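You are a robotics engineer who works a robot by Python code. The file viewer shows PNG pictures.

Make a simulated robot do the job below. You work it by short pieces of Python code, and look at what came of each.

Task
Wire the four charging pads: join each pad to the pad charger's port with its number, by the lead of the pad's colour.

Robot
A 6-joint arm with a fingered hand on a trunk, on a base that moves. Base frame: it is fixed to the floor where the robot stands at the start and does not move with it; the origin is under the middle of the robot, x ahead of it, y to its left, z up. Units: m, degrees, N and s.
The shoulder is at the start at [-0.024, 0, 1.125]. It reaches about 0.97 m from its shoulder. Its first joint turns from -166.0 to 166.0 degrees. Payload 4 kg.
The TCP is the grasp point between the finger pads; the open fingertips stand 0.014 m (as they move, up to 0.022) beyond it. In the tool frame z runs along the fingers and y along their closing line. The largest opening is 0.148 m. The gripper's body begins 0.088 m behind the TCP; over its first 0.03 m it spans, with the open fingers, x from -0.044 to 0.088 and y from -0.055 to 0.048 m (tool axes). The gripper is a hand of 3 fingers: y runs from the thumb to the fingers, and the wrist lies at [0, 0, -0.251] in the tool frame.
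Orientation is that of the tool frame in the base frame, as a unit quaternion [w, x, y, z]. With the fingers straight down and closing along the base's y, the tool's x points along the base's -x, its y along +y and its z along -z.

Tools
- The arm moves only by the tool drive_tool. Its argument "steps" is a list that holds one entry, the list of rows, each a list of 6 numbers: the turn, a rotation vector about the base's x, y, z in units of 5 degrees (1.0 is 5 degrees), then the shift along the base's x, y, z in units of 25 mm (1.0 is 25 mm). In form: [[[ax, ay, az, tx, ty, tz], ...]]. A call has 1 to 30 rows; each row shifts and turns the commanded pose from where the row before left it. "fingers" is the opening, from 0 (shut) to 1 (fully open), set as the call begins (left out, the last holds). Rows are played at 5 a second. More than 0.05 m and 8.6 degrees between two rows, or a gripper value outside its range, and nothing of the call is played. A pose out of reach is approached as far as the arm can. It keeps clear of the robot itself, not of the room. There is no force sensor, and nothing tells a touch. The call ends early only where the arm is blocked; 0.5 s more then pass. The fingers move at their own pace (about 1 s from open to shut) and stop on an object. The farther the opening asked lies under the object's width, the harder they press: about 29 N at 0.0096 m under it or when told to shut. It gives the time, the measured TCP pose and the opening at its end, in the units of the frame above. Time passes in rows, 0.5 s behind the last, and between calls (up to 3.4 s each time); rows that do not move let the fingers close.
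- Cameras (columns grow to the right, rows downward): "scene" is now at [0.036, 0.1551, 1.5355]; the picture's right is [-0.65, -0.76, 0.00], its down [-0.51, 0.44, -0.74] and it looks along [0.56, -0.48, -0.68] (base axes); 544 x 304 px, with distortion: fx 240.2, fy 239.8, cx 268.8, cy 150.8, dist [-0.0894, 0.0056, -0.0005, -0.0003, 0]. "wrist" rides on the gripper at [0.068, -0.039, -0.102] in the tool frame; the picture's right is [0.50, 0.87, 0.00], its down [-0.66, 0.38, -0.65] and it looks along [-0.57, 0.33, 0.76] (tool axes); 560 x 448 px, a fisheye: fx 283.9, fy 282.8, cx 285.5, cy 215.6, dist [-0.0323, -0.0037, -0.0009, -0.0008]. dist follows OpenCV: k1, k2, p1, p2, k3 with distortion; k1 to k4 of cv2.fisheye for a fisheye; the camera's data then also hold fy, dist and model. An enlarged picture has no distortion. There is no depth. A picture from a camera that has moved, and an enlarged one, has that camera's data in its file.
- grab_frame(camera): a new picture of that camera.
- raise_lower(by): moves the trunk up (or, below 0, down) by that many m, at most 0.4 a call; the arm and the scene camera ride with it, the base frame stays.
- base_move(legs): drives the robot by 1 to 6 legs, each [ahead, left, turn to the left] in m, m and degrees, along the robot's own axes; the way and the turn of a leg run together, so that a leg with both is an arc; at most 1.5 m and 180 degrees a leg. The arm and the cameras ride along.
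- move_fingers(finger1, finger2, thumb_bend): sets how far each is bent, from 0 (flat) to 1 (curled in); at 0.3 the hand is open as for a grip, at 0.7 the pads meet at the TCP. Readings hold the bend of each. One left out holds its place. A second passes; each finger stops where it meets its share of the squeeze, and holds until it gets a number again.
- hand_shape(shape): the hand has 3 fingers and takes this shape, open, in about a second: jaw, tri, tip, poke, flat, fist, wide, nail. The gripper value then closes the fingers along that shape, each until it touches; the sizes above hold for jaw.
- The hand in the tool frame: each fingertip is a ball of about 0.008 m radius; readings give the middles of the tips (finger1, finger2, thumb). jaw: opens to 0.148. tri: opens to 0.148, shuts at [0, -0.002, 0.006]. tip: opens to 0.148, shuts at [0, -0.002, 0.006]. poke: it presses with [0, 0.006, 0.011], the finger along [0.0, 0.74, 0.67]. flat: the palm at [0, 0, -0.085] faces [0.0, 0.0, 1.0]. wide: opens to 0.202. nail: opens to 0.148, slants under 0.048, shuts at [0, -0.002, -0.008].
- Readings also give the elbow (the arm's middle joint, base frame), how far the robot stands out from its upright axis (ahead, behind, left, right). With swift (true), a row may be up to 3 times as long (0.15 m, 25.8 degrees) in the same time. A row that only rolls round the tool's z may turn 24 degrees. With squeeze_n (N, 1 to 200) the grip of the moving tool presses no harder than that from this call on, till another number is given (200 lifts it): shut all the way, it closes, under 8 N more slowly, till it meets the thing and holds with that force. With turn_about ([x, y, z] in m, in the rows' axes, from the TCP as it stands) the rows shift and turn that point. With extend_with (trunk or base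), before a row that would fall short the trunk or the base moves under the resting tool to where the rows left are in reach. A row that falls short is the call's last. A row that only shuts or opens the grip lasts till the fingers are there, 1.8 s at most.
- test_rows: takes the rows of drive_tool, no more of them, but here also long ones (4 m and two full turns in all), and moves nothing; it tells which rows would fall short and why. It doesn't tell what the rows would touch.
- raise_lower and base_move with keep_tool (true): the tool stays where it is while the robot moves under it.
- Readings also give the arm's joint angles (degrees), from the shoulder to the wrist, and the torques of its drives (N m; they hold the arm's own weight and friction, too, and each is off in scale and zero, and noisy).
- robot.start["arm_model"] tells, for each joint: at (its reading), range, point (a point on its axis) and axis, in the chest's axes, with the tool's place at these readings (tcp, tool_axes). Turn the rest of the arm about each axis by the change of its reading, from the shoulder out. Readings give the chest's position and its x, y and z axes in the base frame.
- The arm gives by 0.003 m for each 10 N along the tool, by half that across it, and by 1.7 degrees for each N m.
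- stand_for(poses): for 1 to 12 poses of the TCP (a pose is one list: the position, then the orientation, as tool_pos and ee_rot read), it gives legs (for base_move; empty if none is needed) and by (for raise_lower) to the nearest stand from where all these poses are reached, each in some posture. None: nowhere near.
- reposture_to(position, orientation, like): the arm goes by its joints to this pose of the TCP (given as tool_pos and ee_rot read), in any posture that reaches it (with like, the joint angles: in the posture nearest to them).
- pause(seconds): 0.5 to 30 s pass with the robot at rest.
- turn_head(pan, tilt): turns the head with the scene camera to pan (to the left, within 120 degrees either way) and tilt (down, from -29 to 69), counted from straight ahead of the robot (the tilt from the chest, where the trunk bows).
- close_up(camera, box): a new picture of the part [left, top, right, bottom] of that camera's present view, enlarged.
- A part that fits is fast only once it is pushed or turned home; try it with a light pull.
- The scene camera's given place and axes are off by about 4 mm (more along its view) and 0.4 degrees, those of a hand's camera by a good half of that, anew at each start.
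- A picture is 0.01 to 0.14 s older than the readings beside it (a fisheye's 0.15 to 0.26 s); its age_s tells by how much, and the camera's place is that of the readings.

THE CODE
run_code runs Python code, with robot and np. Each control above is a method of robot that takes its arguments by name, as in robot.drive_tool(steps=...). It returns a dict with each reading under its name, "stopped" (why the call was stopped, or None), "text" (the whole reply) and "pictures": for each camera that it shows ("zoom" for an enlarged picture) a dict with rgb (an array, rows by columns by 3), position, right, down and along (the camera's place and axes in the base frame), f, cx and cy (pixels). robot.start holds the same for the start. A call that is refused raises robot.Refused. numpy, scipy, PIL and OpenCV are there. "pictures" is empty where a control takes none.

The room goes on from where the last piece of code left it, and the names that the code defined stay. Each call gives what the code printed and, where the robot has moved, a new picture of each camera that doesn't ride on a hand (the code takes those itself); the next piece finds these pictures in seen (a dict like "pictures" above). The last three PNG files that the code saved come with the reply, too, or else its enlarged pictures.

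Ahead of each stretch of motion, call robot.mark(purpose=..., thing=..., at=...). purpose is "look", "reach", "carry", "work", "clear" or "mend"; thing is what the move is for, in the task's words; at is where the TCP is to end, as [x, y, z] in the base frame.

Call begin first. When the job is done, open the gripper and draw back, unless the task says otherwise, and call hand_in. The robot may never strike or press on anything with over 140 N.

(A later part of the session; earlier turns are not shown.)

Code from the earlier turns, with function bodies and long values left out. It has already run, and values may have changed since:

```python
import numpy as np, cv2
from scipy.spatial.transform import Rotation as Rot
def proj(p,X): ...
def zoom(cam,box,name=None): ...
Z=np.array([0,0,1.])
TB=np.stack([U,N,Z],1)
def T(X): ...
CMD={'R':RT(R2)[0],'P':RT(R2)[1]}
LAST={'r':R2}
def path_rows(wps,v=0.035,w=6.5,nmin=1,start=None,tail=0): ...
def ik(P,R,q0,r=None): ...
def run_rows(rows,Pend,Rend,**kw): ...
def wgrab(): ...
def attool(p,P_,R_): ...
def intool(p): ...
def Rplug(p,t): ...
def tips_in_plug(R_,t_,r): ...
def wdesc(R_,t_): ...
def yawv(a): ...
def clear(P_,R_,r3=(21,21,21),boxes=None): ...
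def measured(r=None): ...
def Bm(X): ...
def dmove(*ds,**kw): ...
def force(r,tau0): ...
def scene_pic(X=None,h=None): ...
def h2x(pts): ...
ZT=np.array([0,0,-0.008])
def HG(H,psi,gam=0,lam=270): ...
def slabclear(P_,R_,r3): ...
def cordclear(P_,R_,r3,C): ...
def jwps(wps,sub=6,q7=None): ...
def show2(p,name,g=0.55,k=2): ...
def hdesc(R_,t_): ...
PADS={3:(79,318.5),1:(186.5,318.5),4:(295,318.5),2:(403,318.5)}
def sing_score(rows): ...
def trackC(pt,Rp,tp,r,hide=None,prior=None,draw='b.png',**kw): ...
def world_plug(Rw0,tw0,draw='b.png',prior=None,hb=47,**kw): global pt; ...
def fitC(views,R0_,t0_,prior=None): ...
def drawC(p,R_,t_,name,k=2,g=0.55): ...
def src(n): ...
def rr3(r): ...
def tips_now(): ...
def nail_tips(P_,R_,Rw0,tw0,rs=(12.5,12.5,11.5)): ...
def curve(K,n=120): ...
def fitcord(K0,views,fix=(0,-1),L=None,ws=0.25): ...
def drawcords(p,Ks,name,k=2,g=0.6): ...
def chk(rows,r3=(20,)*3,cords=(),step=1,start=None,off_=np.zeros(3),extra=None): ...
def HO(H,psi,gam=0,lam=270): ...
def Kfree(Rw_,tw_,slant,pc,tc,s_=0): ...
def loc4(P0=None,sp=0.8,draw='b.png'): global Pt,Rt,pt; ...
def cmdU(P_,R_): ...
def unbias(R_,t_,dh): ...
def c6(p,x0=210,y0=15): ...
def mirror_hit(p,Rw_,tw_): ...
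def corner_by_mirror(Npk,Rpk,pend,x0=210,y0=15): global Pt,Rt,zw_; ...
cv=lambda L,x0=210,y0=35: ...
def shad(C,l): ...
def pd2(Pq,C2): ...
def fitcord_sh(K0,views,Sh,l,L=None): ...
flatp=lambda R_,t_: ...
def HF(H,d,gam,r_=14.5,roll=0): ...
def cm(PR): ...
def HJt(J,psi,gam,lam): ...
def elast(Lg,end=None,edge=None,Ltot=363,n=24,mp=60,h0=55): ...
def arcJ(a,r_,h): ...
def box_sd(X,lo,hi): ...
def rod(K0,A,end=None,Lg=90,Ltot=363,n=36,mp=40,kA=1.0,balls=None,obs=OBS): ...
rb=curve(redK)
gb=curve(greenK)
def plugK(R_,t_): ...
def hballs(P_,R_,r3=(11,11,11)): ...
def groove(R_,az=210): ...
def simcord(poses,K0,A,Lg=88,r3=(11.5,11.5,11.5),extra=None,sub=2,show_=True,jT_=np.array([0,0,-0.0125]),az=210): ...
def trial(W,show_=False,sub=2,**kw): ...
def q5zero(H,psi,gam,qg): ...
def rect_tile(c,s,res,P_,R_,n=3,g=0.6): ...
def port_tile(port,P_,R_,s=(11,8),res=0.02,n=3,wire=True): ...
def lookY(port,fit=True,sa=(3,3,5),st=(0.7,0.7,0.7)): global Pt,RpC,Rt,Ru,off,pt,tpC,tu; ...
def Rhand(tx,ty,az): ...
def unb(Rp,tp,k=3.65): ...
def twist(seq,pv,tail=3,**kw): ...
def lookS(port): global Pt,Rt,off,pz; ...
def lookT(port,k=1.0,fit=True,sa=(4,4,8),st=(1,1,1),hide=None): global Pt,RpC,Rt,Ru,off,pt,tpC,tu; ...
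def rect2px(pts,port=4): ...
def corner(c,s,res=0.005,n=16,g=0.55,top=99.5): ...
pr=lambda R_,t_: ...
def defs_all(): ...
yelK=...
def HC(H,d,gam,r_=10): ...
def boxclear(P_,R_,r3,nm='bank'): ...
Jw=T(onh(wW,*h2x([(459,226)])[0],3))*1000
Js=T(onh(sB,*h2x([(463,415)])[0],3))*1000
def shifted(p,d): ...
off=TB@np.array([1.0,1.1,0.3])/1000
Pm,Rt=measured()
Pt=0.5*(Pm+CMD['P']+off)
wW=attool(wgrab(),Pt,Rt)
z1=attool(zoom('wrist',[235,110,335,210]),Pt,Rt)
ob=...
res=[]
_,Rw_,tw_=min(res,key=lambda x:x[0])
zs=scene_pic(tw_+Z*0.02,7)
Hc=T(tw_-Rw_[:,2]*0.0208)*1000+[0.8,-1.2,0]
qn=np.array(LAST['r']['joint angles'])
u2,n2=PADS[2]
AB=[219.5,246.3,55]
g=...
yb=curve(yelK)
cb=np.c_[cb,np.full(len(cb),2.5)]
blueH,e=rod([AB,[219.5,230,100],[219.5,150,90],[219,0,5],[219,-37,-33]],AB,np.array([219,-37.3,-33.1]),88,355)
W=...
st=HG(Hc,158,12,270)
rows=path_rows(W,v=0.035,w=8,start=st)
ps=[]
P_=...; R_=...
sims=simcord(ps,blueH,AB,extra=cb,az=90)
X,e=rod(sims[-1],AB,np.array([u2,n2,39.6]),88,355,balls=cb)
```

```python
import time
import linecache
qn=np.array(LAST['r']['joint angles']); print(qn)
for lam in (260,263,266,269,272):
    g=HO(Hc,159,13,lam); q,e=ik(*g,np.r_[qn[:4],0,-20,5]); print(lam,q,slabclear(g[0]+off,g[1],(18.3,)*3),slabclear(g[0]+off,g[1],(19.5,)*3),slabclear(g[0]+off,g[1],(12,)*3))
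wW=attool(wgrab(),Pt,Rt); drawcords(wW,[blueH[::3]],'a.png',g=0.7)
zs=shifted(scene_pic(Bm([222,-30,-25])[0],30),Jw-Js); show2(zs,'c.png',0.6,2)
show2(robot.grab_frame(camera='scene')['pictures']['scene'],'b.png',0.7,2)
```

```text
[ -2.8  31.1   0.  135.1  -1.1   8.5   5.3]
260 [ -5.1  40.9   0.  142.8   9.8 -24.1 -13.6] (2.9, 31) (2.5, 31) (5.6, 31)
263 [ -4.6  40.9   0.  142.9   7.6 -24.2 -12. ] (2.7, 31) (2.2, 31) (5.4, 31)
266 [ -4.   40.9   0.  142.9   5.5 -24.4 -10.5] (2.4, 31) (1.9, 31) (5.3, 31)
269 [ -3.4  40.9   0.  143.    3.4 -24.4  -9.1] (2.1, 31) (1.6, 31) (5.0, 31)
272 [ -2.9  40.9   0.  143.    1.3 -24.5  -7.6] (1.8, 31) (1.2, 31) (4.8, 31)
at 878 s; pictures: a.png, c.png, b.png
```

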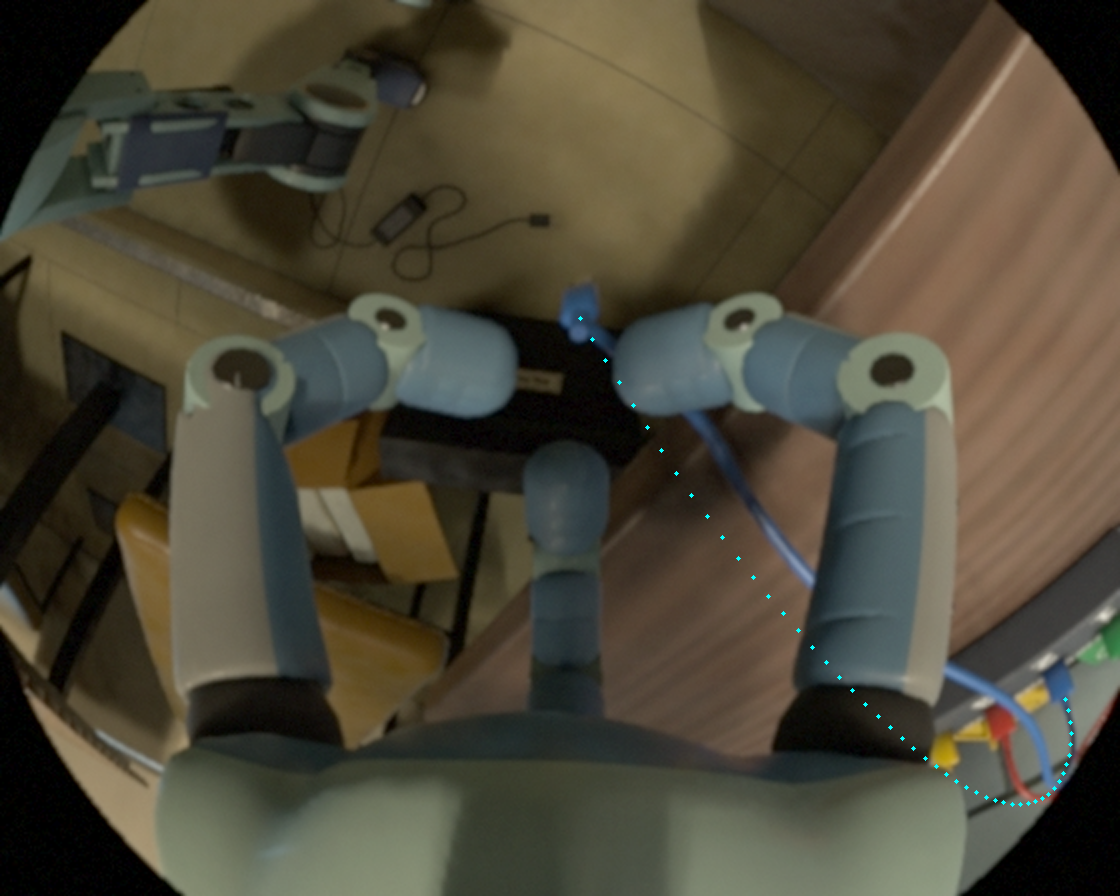

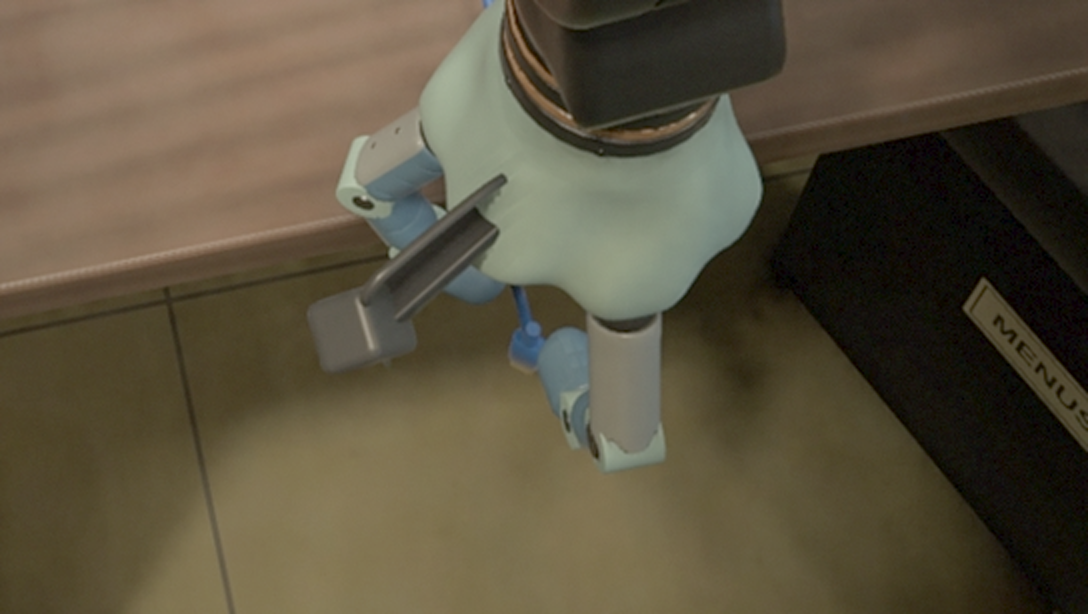

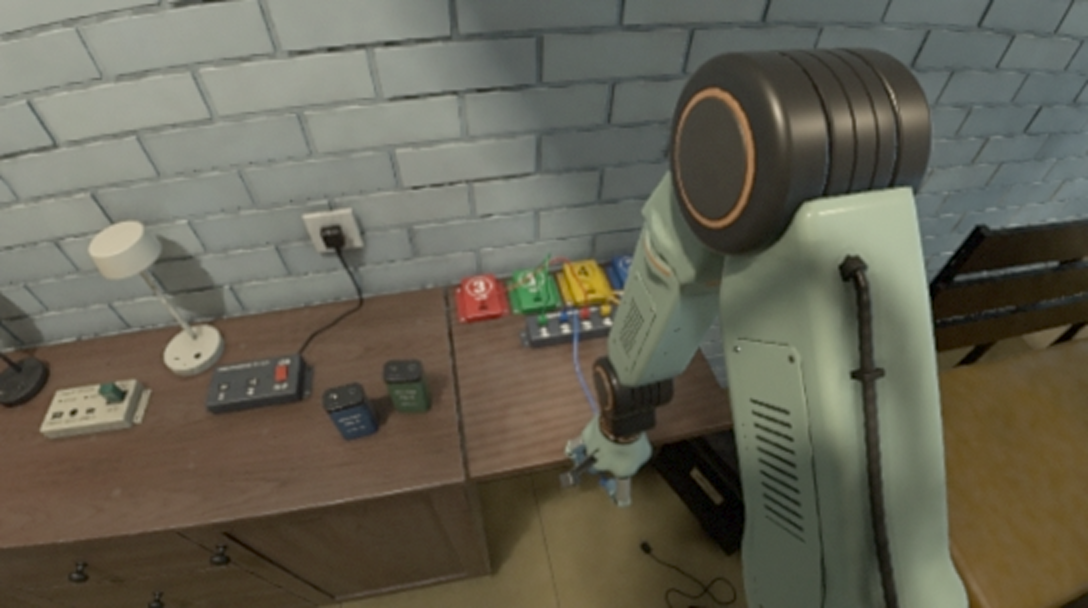

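```python
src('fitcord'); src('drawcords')
gG=HO(Hc+[0,0,0],159,13,269); gH=(gG[0]-gG[1][:,2]*0.019+TB@np.array([0,-1,0])/1000,gG[1])
wps=jwps([gH],sub=6)
for w_ in (4,4.5,5,5.5,6,6.5,7):
    rows=path_rows(wps,v=0.012,w=w_,tail=3); print(w_,len(rows),sing_score(rows))
rows=path_rows(wps,v=0.012,w=5.5,tail=3)
chk(rows,(20.3,)*3,[blueH[::3],plugK(Rw_,tw_)],off_=off,extra=lambda P_,R_:slabclear(P_,R_,(20.3,)*3))
print(blueH[-8:].round(0).tolist())
```

```text
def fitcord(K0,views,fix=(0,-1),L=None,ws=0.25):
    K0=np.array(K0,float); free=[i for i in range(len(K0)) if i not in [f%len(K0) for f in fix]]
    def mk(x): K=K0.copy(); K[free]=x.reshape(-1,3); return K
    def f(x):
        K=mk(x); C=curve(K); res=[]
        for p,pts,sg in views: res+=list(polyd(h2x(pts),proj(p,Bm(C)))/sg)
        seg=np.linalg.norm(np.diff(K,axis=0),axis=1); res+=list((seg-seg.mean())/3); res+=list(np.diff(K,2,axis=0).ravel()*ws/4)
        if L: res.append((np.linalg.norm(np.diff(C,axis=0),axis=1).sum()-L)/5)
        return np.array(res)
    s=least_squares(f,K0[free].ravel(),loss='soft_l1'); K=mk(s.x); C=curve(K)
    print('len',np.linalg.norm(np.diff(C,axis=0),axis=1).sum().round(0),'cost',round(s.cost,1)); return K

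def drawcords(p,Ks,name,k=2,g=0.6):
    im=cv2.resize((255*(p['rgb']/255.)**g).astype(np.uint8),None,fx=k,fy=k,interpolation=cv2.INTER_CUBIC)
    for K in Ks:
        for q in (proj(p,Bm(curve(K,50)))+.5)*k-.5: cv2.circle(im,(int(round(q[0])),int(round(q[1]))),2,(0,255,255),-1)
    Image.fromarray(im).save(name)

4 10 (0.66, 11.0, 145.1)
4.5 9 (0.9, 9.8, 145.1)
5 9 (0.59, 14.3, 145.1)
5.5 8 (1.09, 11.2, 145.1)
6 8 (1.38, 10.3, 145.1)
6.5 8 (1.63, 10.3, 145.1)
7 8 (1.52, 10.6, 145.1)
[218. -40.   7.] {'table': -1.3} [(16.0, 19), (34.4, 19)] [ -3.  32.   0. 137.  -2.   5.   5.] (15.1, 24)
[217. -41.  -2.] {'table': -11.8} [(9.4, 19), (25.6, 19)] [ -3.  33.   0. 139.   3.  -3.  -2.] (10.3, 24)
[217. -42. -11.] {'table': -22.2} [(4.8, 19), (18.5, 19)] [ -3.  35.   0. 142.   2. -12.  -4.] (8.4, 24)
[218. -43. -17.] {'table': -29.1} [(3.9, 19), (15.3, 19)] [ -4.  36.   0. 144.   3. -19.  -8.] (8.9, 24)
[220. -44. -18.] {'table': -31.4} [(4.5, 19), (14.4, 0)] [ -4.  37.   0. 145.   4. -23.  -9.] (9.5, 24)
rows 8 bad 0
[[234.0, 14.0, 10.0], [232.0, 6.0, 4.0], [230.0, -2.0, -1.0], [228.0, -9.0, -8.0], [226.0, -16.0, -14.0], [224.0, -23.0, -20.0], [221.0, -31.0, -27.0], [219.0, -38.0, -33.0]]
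at 878 s; pictures: none, as the robot has not moved
```

```python
S_=robot.grab_frame(camera='scene')['pictures']['scene']
K0=np.array([AB,[219,235,100],[218,190,105],[215,135,70],[212,80,35],[211,30,10],[212,0,0],[215,-20,-15],[218.9,-37.3,-33.1]],float)
wp=[(598,335),(610,346),(697,420),(718,452),(740,488),(772,535),(805,578),(955,670),(990,686),(1020,710),(1040,745),(1046,775)]
sp=[(576,325),(576,350),(580,375),(588,397),(596,415)]
blueR=fitcord(K0,[(wW,wp,1.0),(zs,[(518,292),(524,318)],4.0)],L=355,ws=0.1); print(blueR.round(0).tolist())
drawcords(wW,[blueR],'a.png',g=0.7)
rows=path_rows(wps,v=0.012,w=6.5,tail=3)
chk(rows,(20.3,)*3,[blueR,plugK(Rw_,tw_)],off_=off,extra=lambda P_,R_:slabclear(P_,R_,(20.3,)*3))
print(cordclear(gG[0]+off,gG[1],(18.3,)*3,curve(blueR)),cordclear(gG[0]+off,gG[1],(12,)*3,curve(blueR)))
```

```text
len 357.0 cost 4.0
[[220.0, 246.0, 55.0], [221.0, 209.0, 78.0], [219.0, 169.0, 94.0], [208.0, 129.0, 80.0], [210.0, 91.0, 59.0], [220.0, 50.0, 46.0], [216.0, 12.0, 25.0], [223.0, 3.0, -15.0], [219.0, -37.0, -33.0]]
[218. -40.   8.] {'table': -0.9} [(29.2, 19), (34.8, 19)] [ -3.  32.   0. 136.  -2.   5.   5.] (15.3, 24)
[217. -41.  -1.] {'table': -10.6} [(25.2, 19), (26.5, 19)] [ -3.  33.   0. 139.   4.  -2.  -4.] (10.7, 24)
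[217. -42. -10.] {'table': -21.3} [(17.5, 19), (19.1, 19)] [ -3.  35.   0. 141.   2. -11.  -4.] (8.5, 24)
[218. -43. -16.] {'table': -29.0} [(13.6, 19), (15.3, 19)] [ -4.  36.   0. 144.   3. -19.  -8.] (8.9, 24)
[220. -44. -18.] {'table': -31.4} [(13.2, 19), (14.4, 0)] [ -4.  37.   0. 145.   4. -23.  -9.] (9.5, 24)
rows 8 bad 0
(2.0, 19) (-1.9, 19)
at 878 s; pictures: a.png
```

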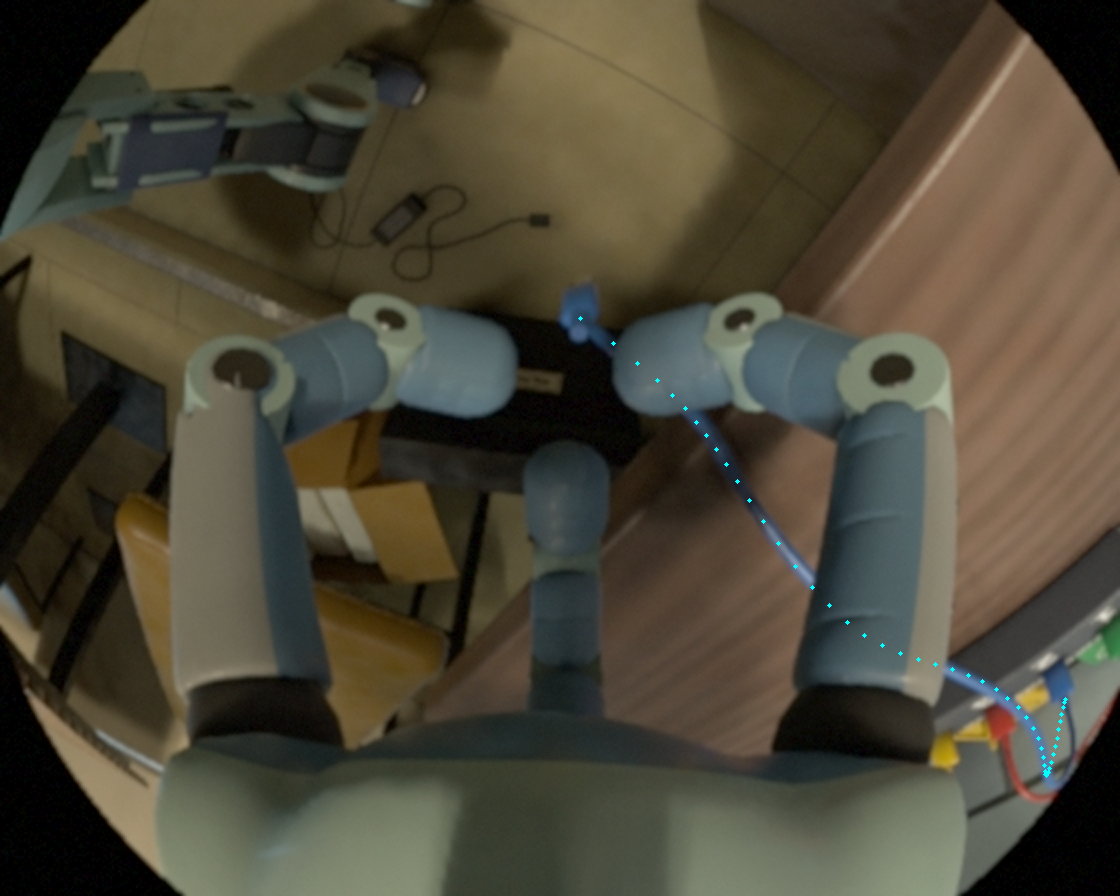

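```python
def rayT(p,px):
    from scipy.optimize import least_squares as ls
    out=[]
    for q in h2x(px):
        s=ls(lambda x:proj(p,Bm([x[0],x[1],2.5])[0])[0]-q,[215,0]); out.append(s.x.round(1).tolist())
    return out
print(rayT(wW,[(697,420),(718,452),(740,488),(772,535)]))
rows=path_rows(wps,v=0.012,w=6.5,tail=3)
r=run_rows(rows,*gH,fingers=0.16); TAU0=r['joint torques']
Pm,Rt=measured(); Pt=0.5*(Pm+CMD['P']+off)
q=proj(attool(wgrab(),Pt,Rt),tw_-Rw_[:,2]*0.017)[0]; z4=attool(zoom('wrist',[q[0]-30,q[1]-30,q[0]+30,q[1]+30]),Pt,Rt); drawC(z4,Rw_,tw_,'b.png'); show2(z4,'c.png',0.55,2)
wW=attool(wgrab(),Pt,Rt); show2(wW,'a.png',0.6,2)
```

```text
[[211.6, -8.5], [217.2, 2.5], [224.4, 16.1], [235.2, 38.6]]
t 879.2 tcp(T) [218.3816 -41.7021 -25.2   ] err mm(T) [-0.3173  1.3473  1.1777] rot err [-0.1822 -0.0455 -0.1652] stopped None
 bend [0.69, 0.68, 0.57] tips [[0.0173, 0.0103, -0.0082], [-0.0181, 0.0105, -0.0086], [-0.0003, -0.0192, -0.0076]] 
 q [-3.6, 37.0, 0.0, 144.9, 4.2, -22.3, -9.6] tau [1.04, -15.39, 0.53, -0.35, 0.03, -0.38, -0.15]
at 879 s; pictures: scene, b.png, c.png, a.png
```

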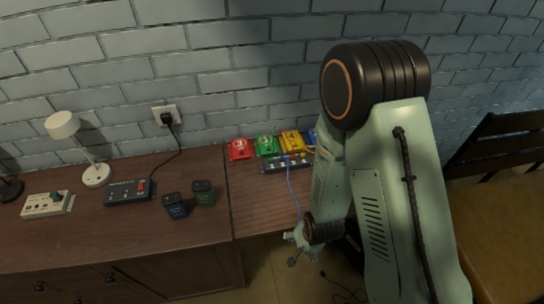

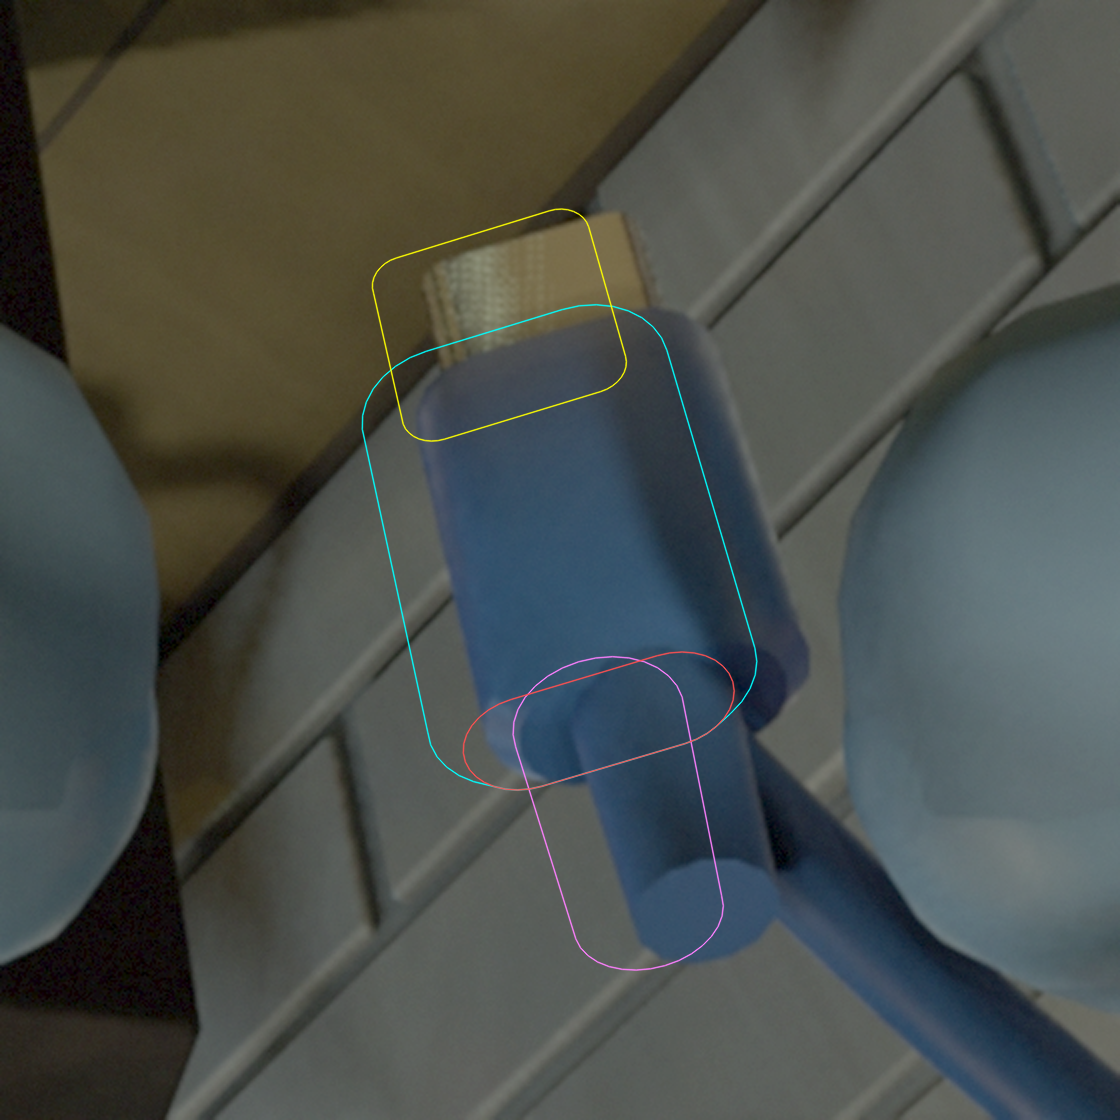

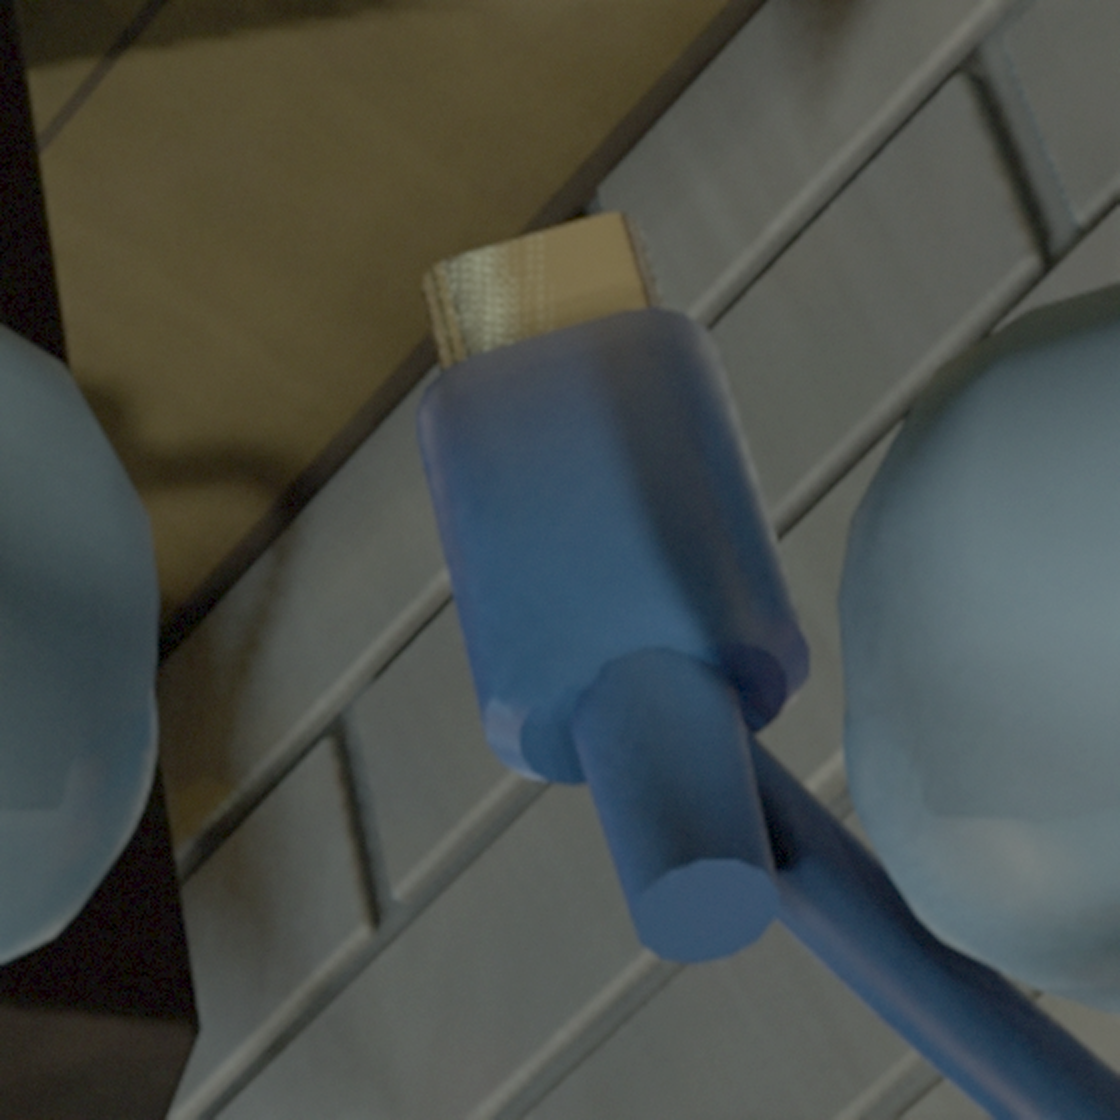

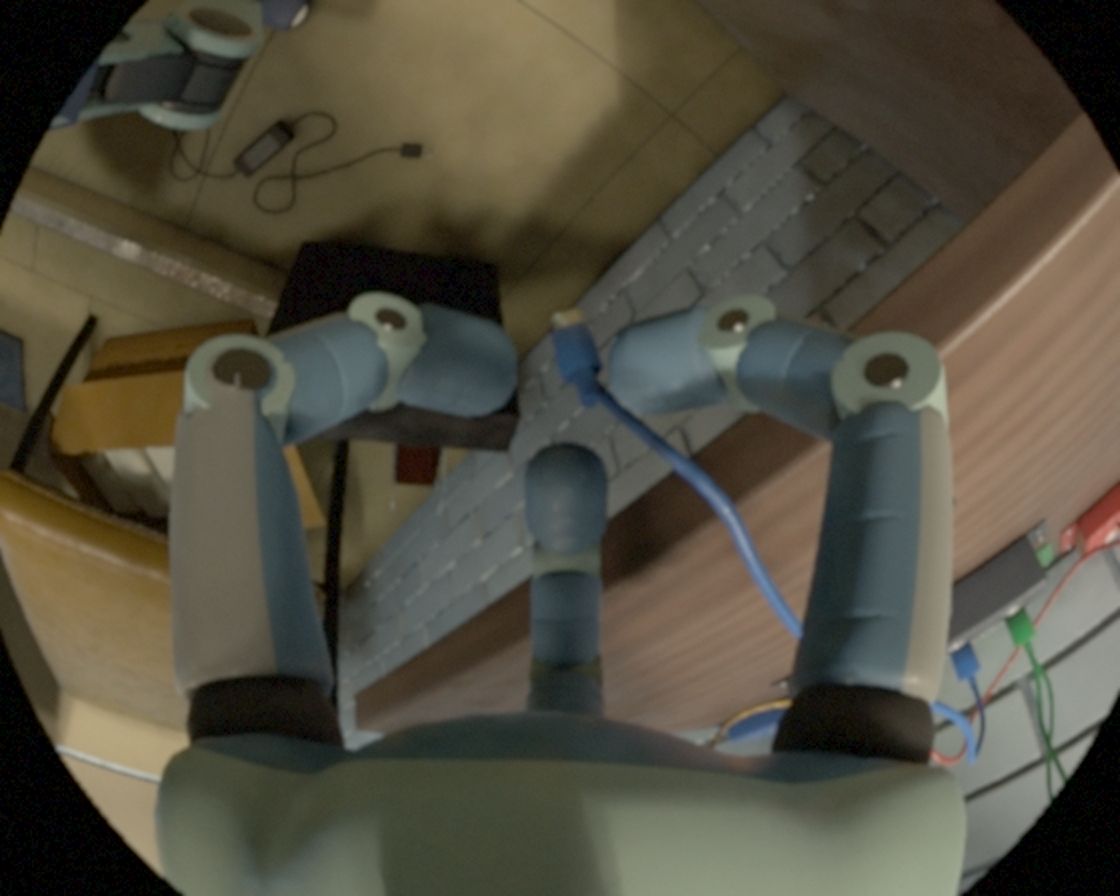

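```python
ob4={'body':[(417,420),(445,540),(484,715),(492,750),(520,775),(560,785),(425,390),(445,370),(540,338),(640,310),(690,315),(715,345),(760,500),(806,640),(806,680),(765,727)],'shell':[(440,360),(424,280),(440,262),(530,234),(620,212),(640,232),(658,295)],'rel':[(577,745),(632,910),(745,720),(775,875)],'end':[(635,925),(645,892),(680,866),(725,859),(765,872),(780,900),(765,935),(725,957),(680,962),(648,948)]}
R1,t1,s=fitC([(z4,ob4,2.0)],Rw_,tw_); print(wdesc(R1,t1),s.sd.round(2),round(s.cost,1))
R2,t2,s=fitC([(z4,ob4,2.0),(z1,ob,6.0)],Rw_,tw_); print(wdesc(R2,t2),s.sd.round(2),round(s.cost,1))
print(T(t1-R1[:,2]*0.0205)*1000,T(t2-R2[:,2]*0.0205)*1000,Hc)
tn=tips_now(); print((tn*1000).round(1).tolist())
drawC(z4,R1,t1,'b.png');
print(((Pt-CMD['P'])@TB*1000).round(2))
```

```text
tip [218.82 -34.72 -59.05] axis [ 0.002 -0.005 -1.   ] (yaw -65.9) top [-0.601 -0.799  0.003] [0.3  0.43 0.68 0.39 0.29 1.74] 2.8
tip [217.37 -36.56 -55.92] axis [ 0.022  0.021 -1.   ] (yaw 43.2) top [-0.603 -0.797 -0.03 ] [0.19 0.27 0.43 0.31 0.26 1.73] 34.8
[218.7728 -34.6127 -38.5467] [216.9176 -36.9846 -35.4311] [219.7421 -38.4753 -36.7958]
[[15.8, 11.7, -7.7], [-19.3, 12.4, -7.8], [-1.2, -18.4, -7.8]]
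[0.34 1.22 0.74]
at 879 s; pictures: scene, b.png
```

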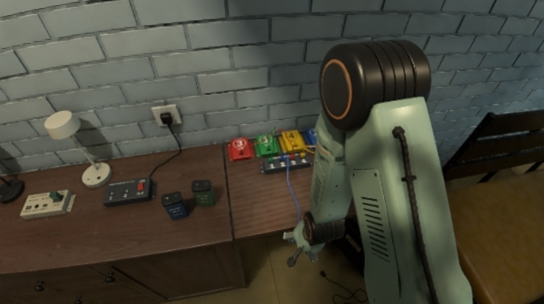

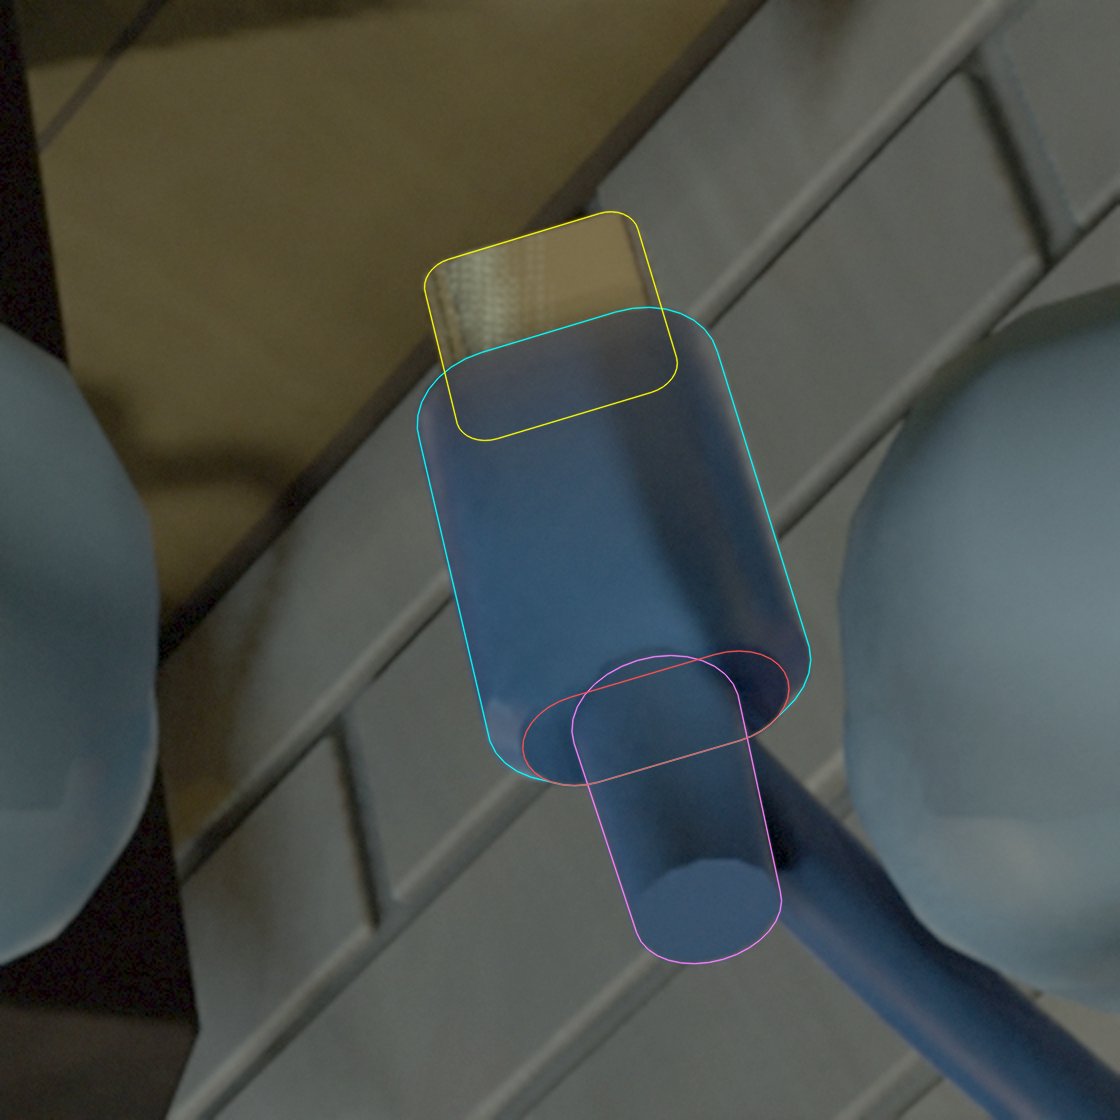

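```python
off=Pt-CMD['P']
Hc=np.array([217.6,-35.8,-36.6]); Rw_=R1; tw_=Bm(Hc+[0,0,-20.5])[0]
qn=np.array(r['joint angles'])
for psi in (156,160,164,168):
  for gam,lam in ((13,268),(15,266),(17,266),(15,258)):
    g=HG(Hc+[0,-0.8,0],psi,gam,lam); print(psi,gam,lam,slabclear(*g,(17.8,)*3),slabclear(*g,(11.5,)*3),ik(g[0]-off,g[1],qn)[0][3:],nail_tips(*g,Rw_,tw_,(17.8,)*3),hdesc(g[1].T@Rw_,g[1].T@(tw_-g[0]))[30:])
```

```text
156 13 268 (2.6, 31) (5.4, 31) [142.7   4.4 -24.2  -6.5] [[-16.7, 4.8, -22.1], [6.0, -16.1, -23.0], [12.4, 13.3, -16.4]] xis tilt x 1.69 y -13.19 normal az -46.3
156 15 266 (4.6, 31) (7.2, 31) [143.8   5.8 -27.8  -7.3] [[-16.6, 4.9, -22.1], [6.0, -16.0, -23.5], [12.4, 13.2, -15.9]] xis tilt x 2.47 y -15.08 normal az -46.1
156 17 266 (6.4, 31) (8.9, 31) [144.8   5.9 -31.6  -7.1] [[-16.6, 4.9, -22.4], [6.1, -15.9, -23.9], [12.3, 13.1, -15.3]] xis tilt x 2.81 y -17.05 normal az -45.8
156 15 258 (5.4, 31) (7.7, 31) [143.4  11.8 -27.3 -11.3] [[-16.7, 4.8, -21.5], [6.0, -15.9, -23.9], [12.5, 13.2, -16.0]] xis tilt x 4.48 y -14.56 normal az -46.2
160 13 268 (0.5, 31) (3.3, 31) [142.7   4.4 -24.1 -10.5] [[-16.4, 6.0, -21.8], [4.8, -16.4, -23.2], [13.3, 12.5, -16.5]] xis tilt x 2.60 y -13.03 normal az -42.3
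160 15 266 (2.6, 31) (5.2, 31) [143.8   5.8 -27.8 -11.3] [[-16.3, 6.0, -21.8], [4.8, -16.3, -23.7], [13.3, 12.3, -15.9]] xis tilt x 3.51 y -14.87 normal az -42.1
160 17 266 (4.4, 31) (6.9, 31) [144.8   5.9 -31.6 -11.1] [[-16.3, 6.1, -22.0], [4.9, -16.2, -24.1], [13.2, 12.2, -15.4]] xis tilt x 3.97 y -16.80 normal az -41.8
160 15 258 (3.5, 31) (5.8, 31) [143.4  11.8 -27.3 -15.3] [[-16.4, 6.0, -21.2], [4.8, -16.2, -24.2], [13.3, 12.3, -16.1]] xis tilt x 5.48 y -14.21 normal az -42.2
164 13 268 (-1.1, 31) (1.4, 31) [142.7   4.4 -24.1 -14.5] [[-16.0, 7.2, -21.5], [3.6, -16.6, -23.4], [14.1, 11.5, -16.5]] xis tilt x 3.49 y -12.81 normal az -38.3
164 15 266 (1.0, 31) (3.4, 31) [143.8   5.8 -27.8 -15.3] [[-16.0, 7.2, -21.5], [3.6, -16.5, -24.0], [14.1, 11.4, -16.0]] xis tilt x 4.53 y -14.58 normal az -38.1
164 17 266 (2.5, 28) (5.2, 31) [144.8   5.9 -31.5 -15.1] [[-15.9, 7.2, -21.6], [3.7, -16.4, -24.4], [14.0, 11.3, -15.4]] xis tilt x 5.12 y -16.47 normal az -37.8
164 15 258 (1.3, 28) (4.0, 31) [143.4  11.8 -27.3 -19.3] [[-16.0, 7.1, -20.9], [3.6, -16.4, -24.3], [14.2, 11.4, -16.3]] xis tilt x 6.45 y -13.78 normal az -38.2
168 13 268 (-2.2, 28) (-0.1, 31) [142.7   4.4 -24.1 -18.5] [[-15.5, 8.3, -21.3], [2.4, -16.7, -23.6], [14.9, 10.6, -16.6]] xis tilt x 4.37 y -12.53 normal az -34.3
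168 15 266 (-1.0, 28) (2.0, 31) [143.8   5.8 -27.8 -19.3] [[-15.5, 8.3, -21.2], [2.4, -16.6, -24.2], [14.8, 10.4, -16.1]] xis tilt x 5.52 y -14.21 normal az -34.1
168 17 266 (0.3, 28) (3.8, 31) [144.8   5.9 -31.5 -19.1] [[-15.5, 8.3, -21.3], [2.5, -16.5, -24.6], [14.7, 10.3, -15.6]] xis tilt x 6.25 y -16.06 normal az -33.8
168 15 258 (-0.9, 28) (2.6, 31) [143.4  11.8 -27.3 -23.3] [[-15.6, 8.2, -20.6], [2.4, -16.5, -24.5], [14.9, 10.4, -16.4]] xis tilt x 7.40 y -13.28 normal az -34.2
at 879 s; pictures: none, as the robot has not moved
```

```python
g=HO(Hc+[0,-0.8,0],159,15,264)
rows=path_rows([g],v=0.006,w=3,tail=3); chk(rows,(18.3,)*3,[plugK(Rw_,tw_)],off_=off,extra=lambda P_,R_:slabclear(P_,R_,(18.3,)*3))
r=run_rows(rows,*g,fingers=0.135); print((force(r,TAU0)@TB).round(1))
Pm,Rt=measured(); Pt=0.5*(Pm+CMD['P']+off)
Rw_,tw_=world_plug(Rw_,tw_,draw='b.png',sa=(3,3,5),st=(1,1,1))
print(((Pt+tips_now()@Rt.T-tw_)@Rw_*1000).round(1).tolist(),((Pt+Rt@ZT-tw_)@Rw_*1000).round(1))
```

```text
[219. -43. -20.] {'table': -32.7} [(11.1, 0)] [ -4.  38.   0. 145.   4. -23. -10.] (9.8, 24)
[219. -41. -25.] {'table': -37.4} [(8.5, 0)] [ -4.  39.   0. 145.   5. -25. -10.] (8.2, 24)
[218. -39. -30.] {'table': -42.8} [(7.0, 0)] [ -4.  40.   0. 144.   6. -26. -11.] (6.4, 24)
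[218. -37. -34.] {'table': -47.6} [(6.9, 19)] [ -5.  41.   0. 144.   7. -27. -11.] (4.8, 28)
[218. -37. -37.] {'table': -49.8} [(7.1, 19)] [ -5.  42.   0. 144.   7. -28. -11.] (3.1, 31)
rows 8 bad 0
t 880.9 tcp(T) [217.4478 -33.5174 -44.6   ] err mm(T) [-0.0273  2.247   0.4663] rot err [ 0.0865  0.2559 -0.4743] stopped None
 bend [0.7, 0.7, 0.58] tips [[0.0148, 0.0096, -0.0079], [-0.0148, 0.009, -0.0081], [-0.0005, -0.0184, -0.0096]] 
 q [-4.8, 41.3, 0.0, 143.3, 7.2, -27.2, -10.7] tau [1.2, -16.37, 0.47, 0.82, -0.01, -0.39, -0.07]
[-1.9 -0.8 -6.8]
   tool tip [-0.6  -5.93 13.43] axis tilt x 3.53 y -15.25 normal az -45.1 135 234
   tool tip [-0.62 -5.92 13.48] axis tilt x 3.57 y -15.28 normal az -44.7 135 234
   tool tip [-0.59 -5.93 13.42] axis tilt x 3.53 y -15.25 normal az -45.1 135 234
tip [219.45 -36.14 -58.89] axis [ 0.003 -0.011 -1.   ] (yaw -75.9) top [-0.58  -0.815  0.007]
[[-18.6, 3.3, -23.8], [3.2, -17.1, -25.6], [10.5, 12.1, -18.6]] [ -1.5   1.3 -22.2]
at 881 s; pictures: scene, b.png
```

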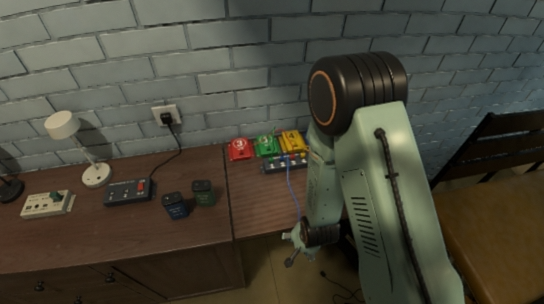

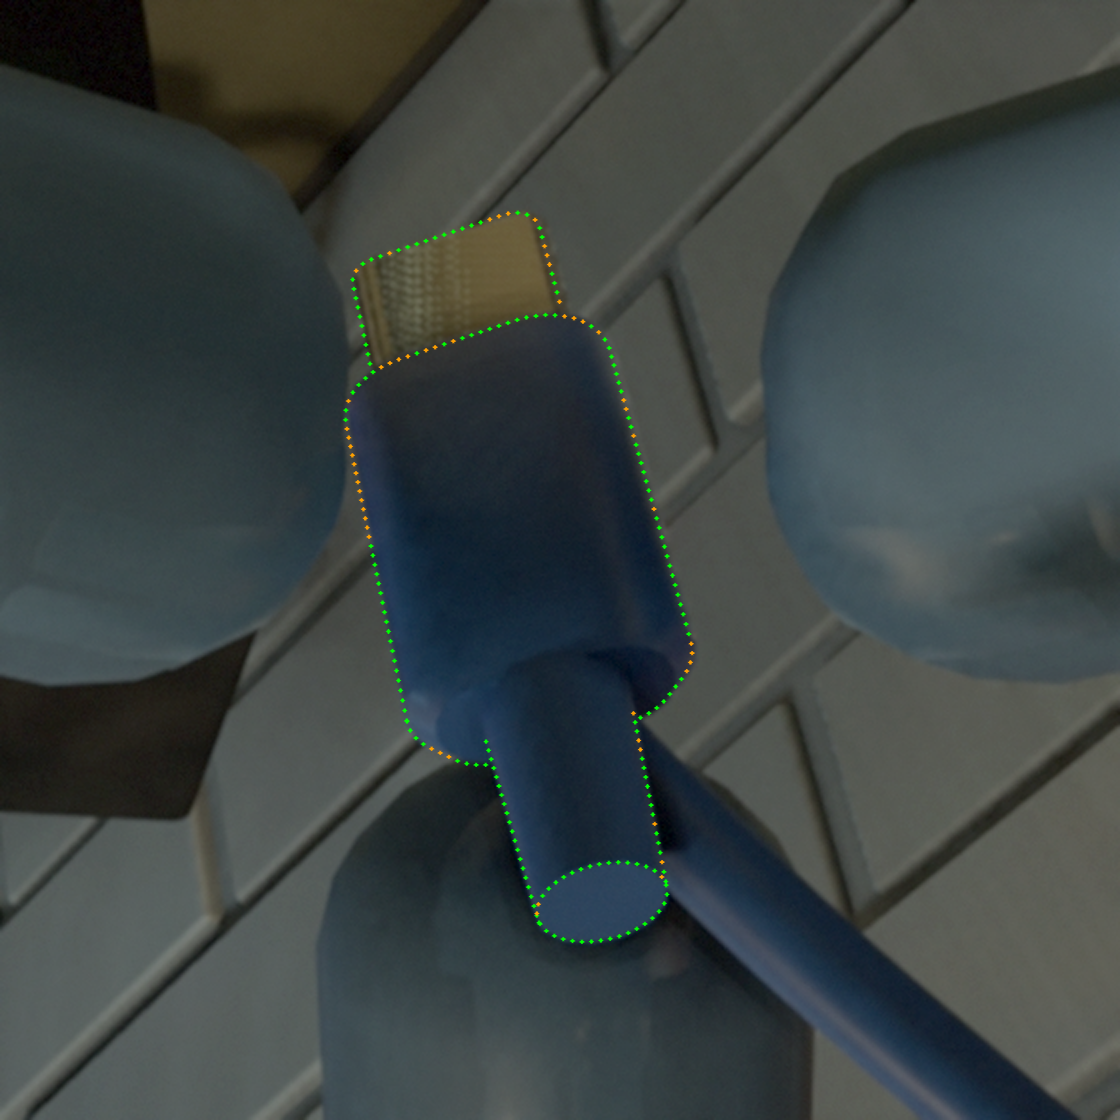

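```python
r=dmove([1.0,-0.6,-1.6],tail=3,fingers=0.02,squeeze_n=6)
Rp_,tp_=Rt.T@Rw_,Rt.T@(tw_-Pt)+np.array([0,0.001,-0.0015])
q=proj(intool(wgrab()),np.array([0,0,-0.004]))[0]; pt=intool(zoom('wrist',[q[0]-46,q[1]-46,q[0]+46,q[1]+46]))
L=trackC(pt,Rp_,tp_,r,None,None,'b.png',sa=(8,8,20),st=(1.5,1.5,1.5),n=5000,keep=8); print(tips_in_plug(L[0][0],L[0][1],r).round(1).tolist(),rr3(r))
show2(pt,'a.png',0.5,2)
```

```text
t 882.2 tcp(T) [219.1296 -34.5718 -46.7   ] err mm(T) [ 0.6545  1.7926 -0.0337] rot err [ 0.0865  0.2559 -0.4743] stopped None
 bend [0.74, 0.73, 0.62] tips [[0.0085, 0.0038, -0.0094], [-0.0085, 0.0062, -0.009], [-0.0001, -0.0113, -0.0076]] 
 q [-4.7, 41.8, 0.0, 143.4, 6.9, -27.7, -10.6] tau [1.35, -16.4, 0.54, 0.15, -0.03, -0.49, -0.12]
   tool tip [-1.75 -0.41 10.33] axis tilt x 5.82 y 1.59 normal az -56.6 89 127
   tool tip [-1.88 -0.41 10.47] axis tilt x 5.80 y 1.48 normal az -56.5 88 126
   tool tip [-1.77 -0.42 10.35] axis tilt x 5.80 y 1.56 normal az -56.7 87 127
[[-12.8, 2.8, -18.5], [0.0, -8.6, -19.7], [2.8, 10.6, -18.0]] [ 9.3 10.5 11.3]
at 882 s; pictures: scene, b.png, a.png
```

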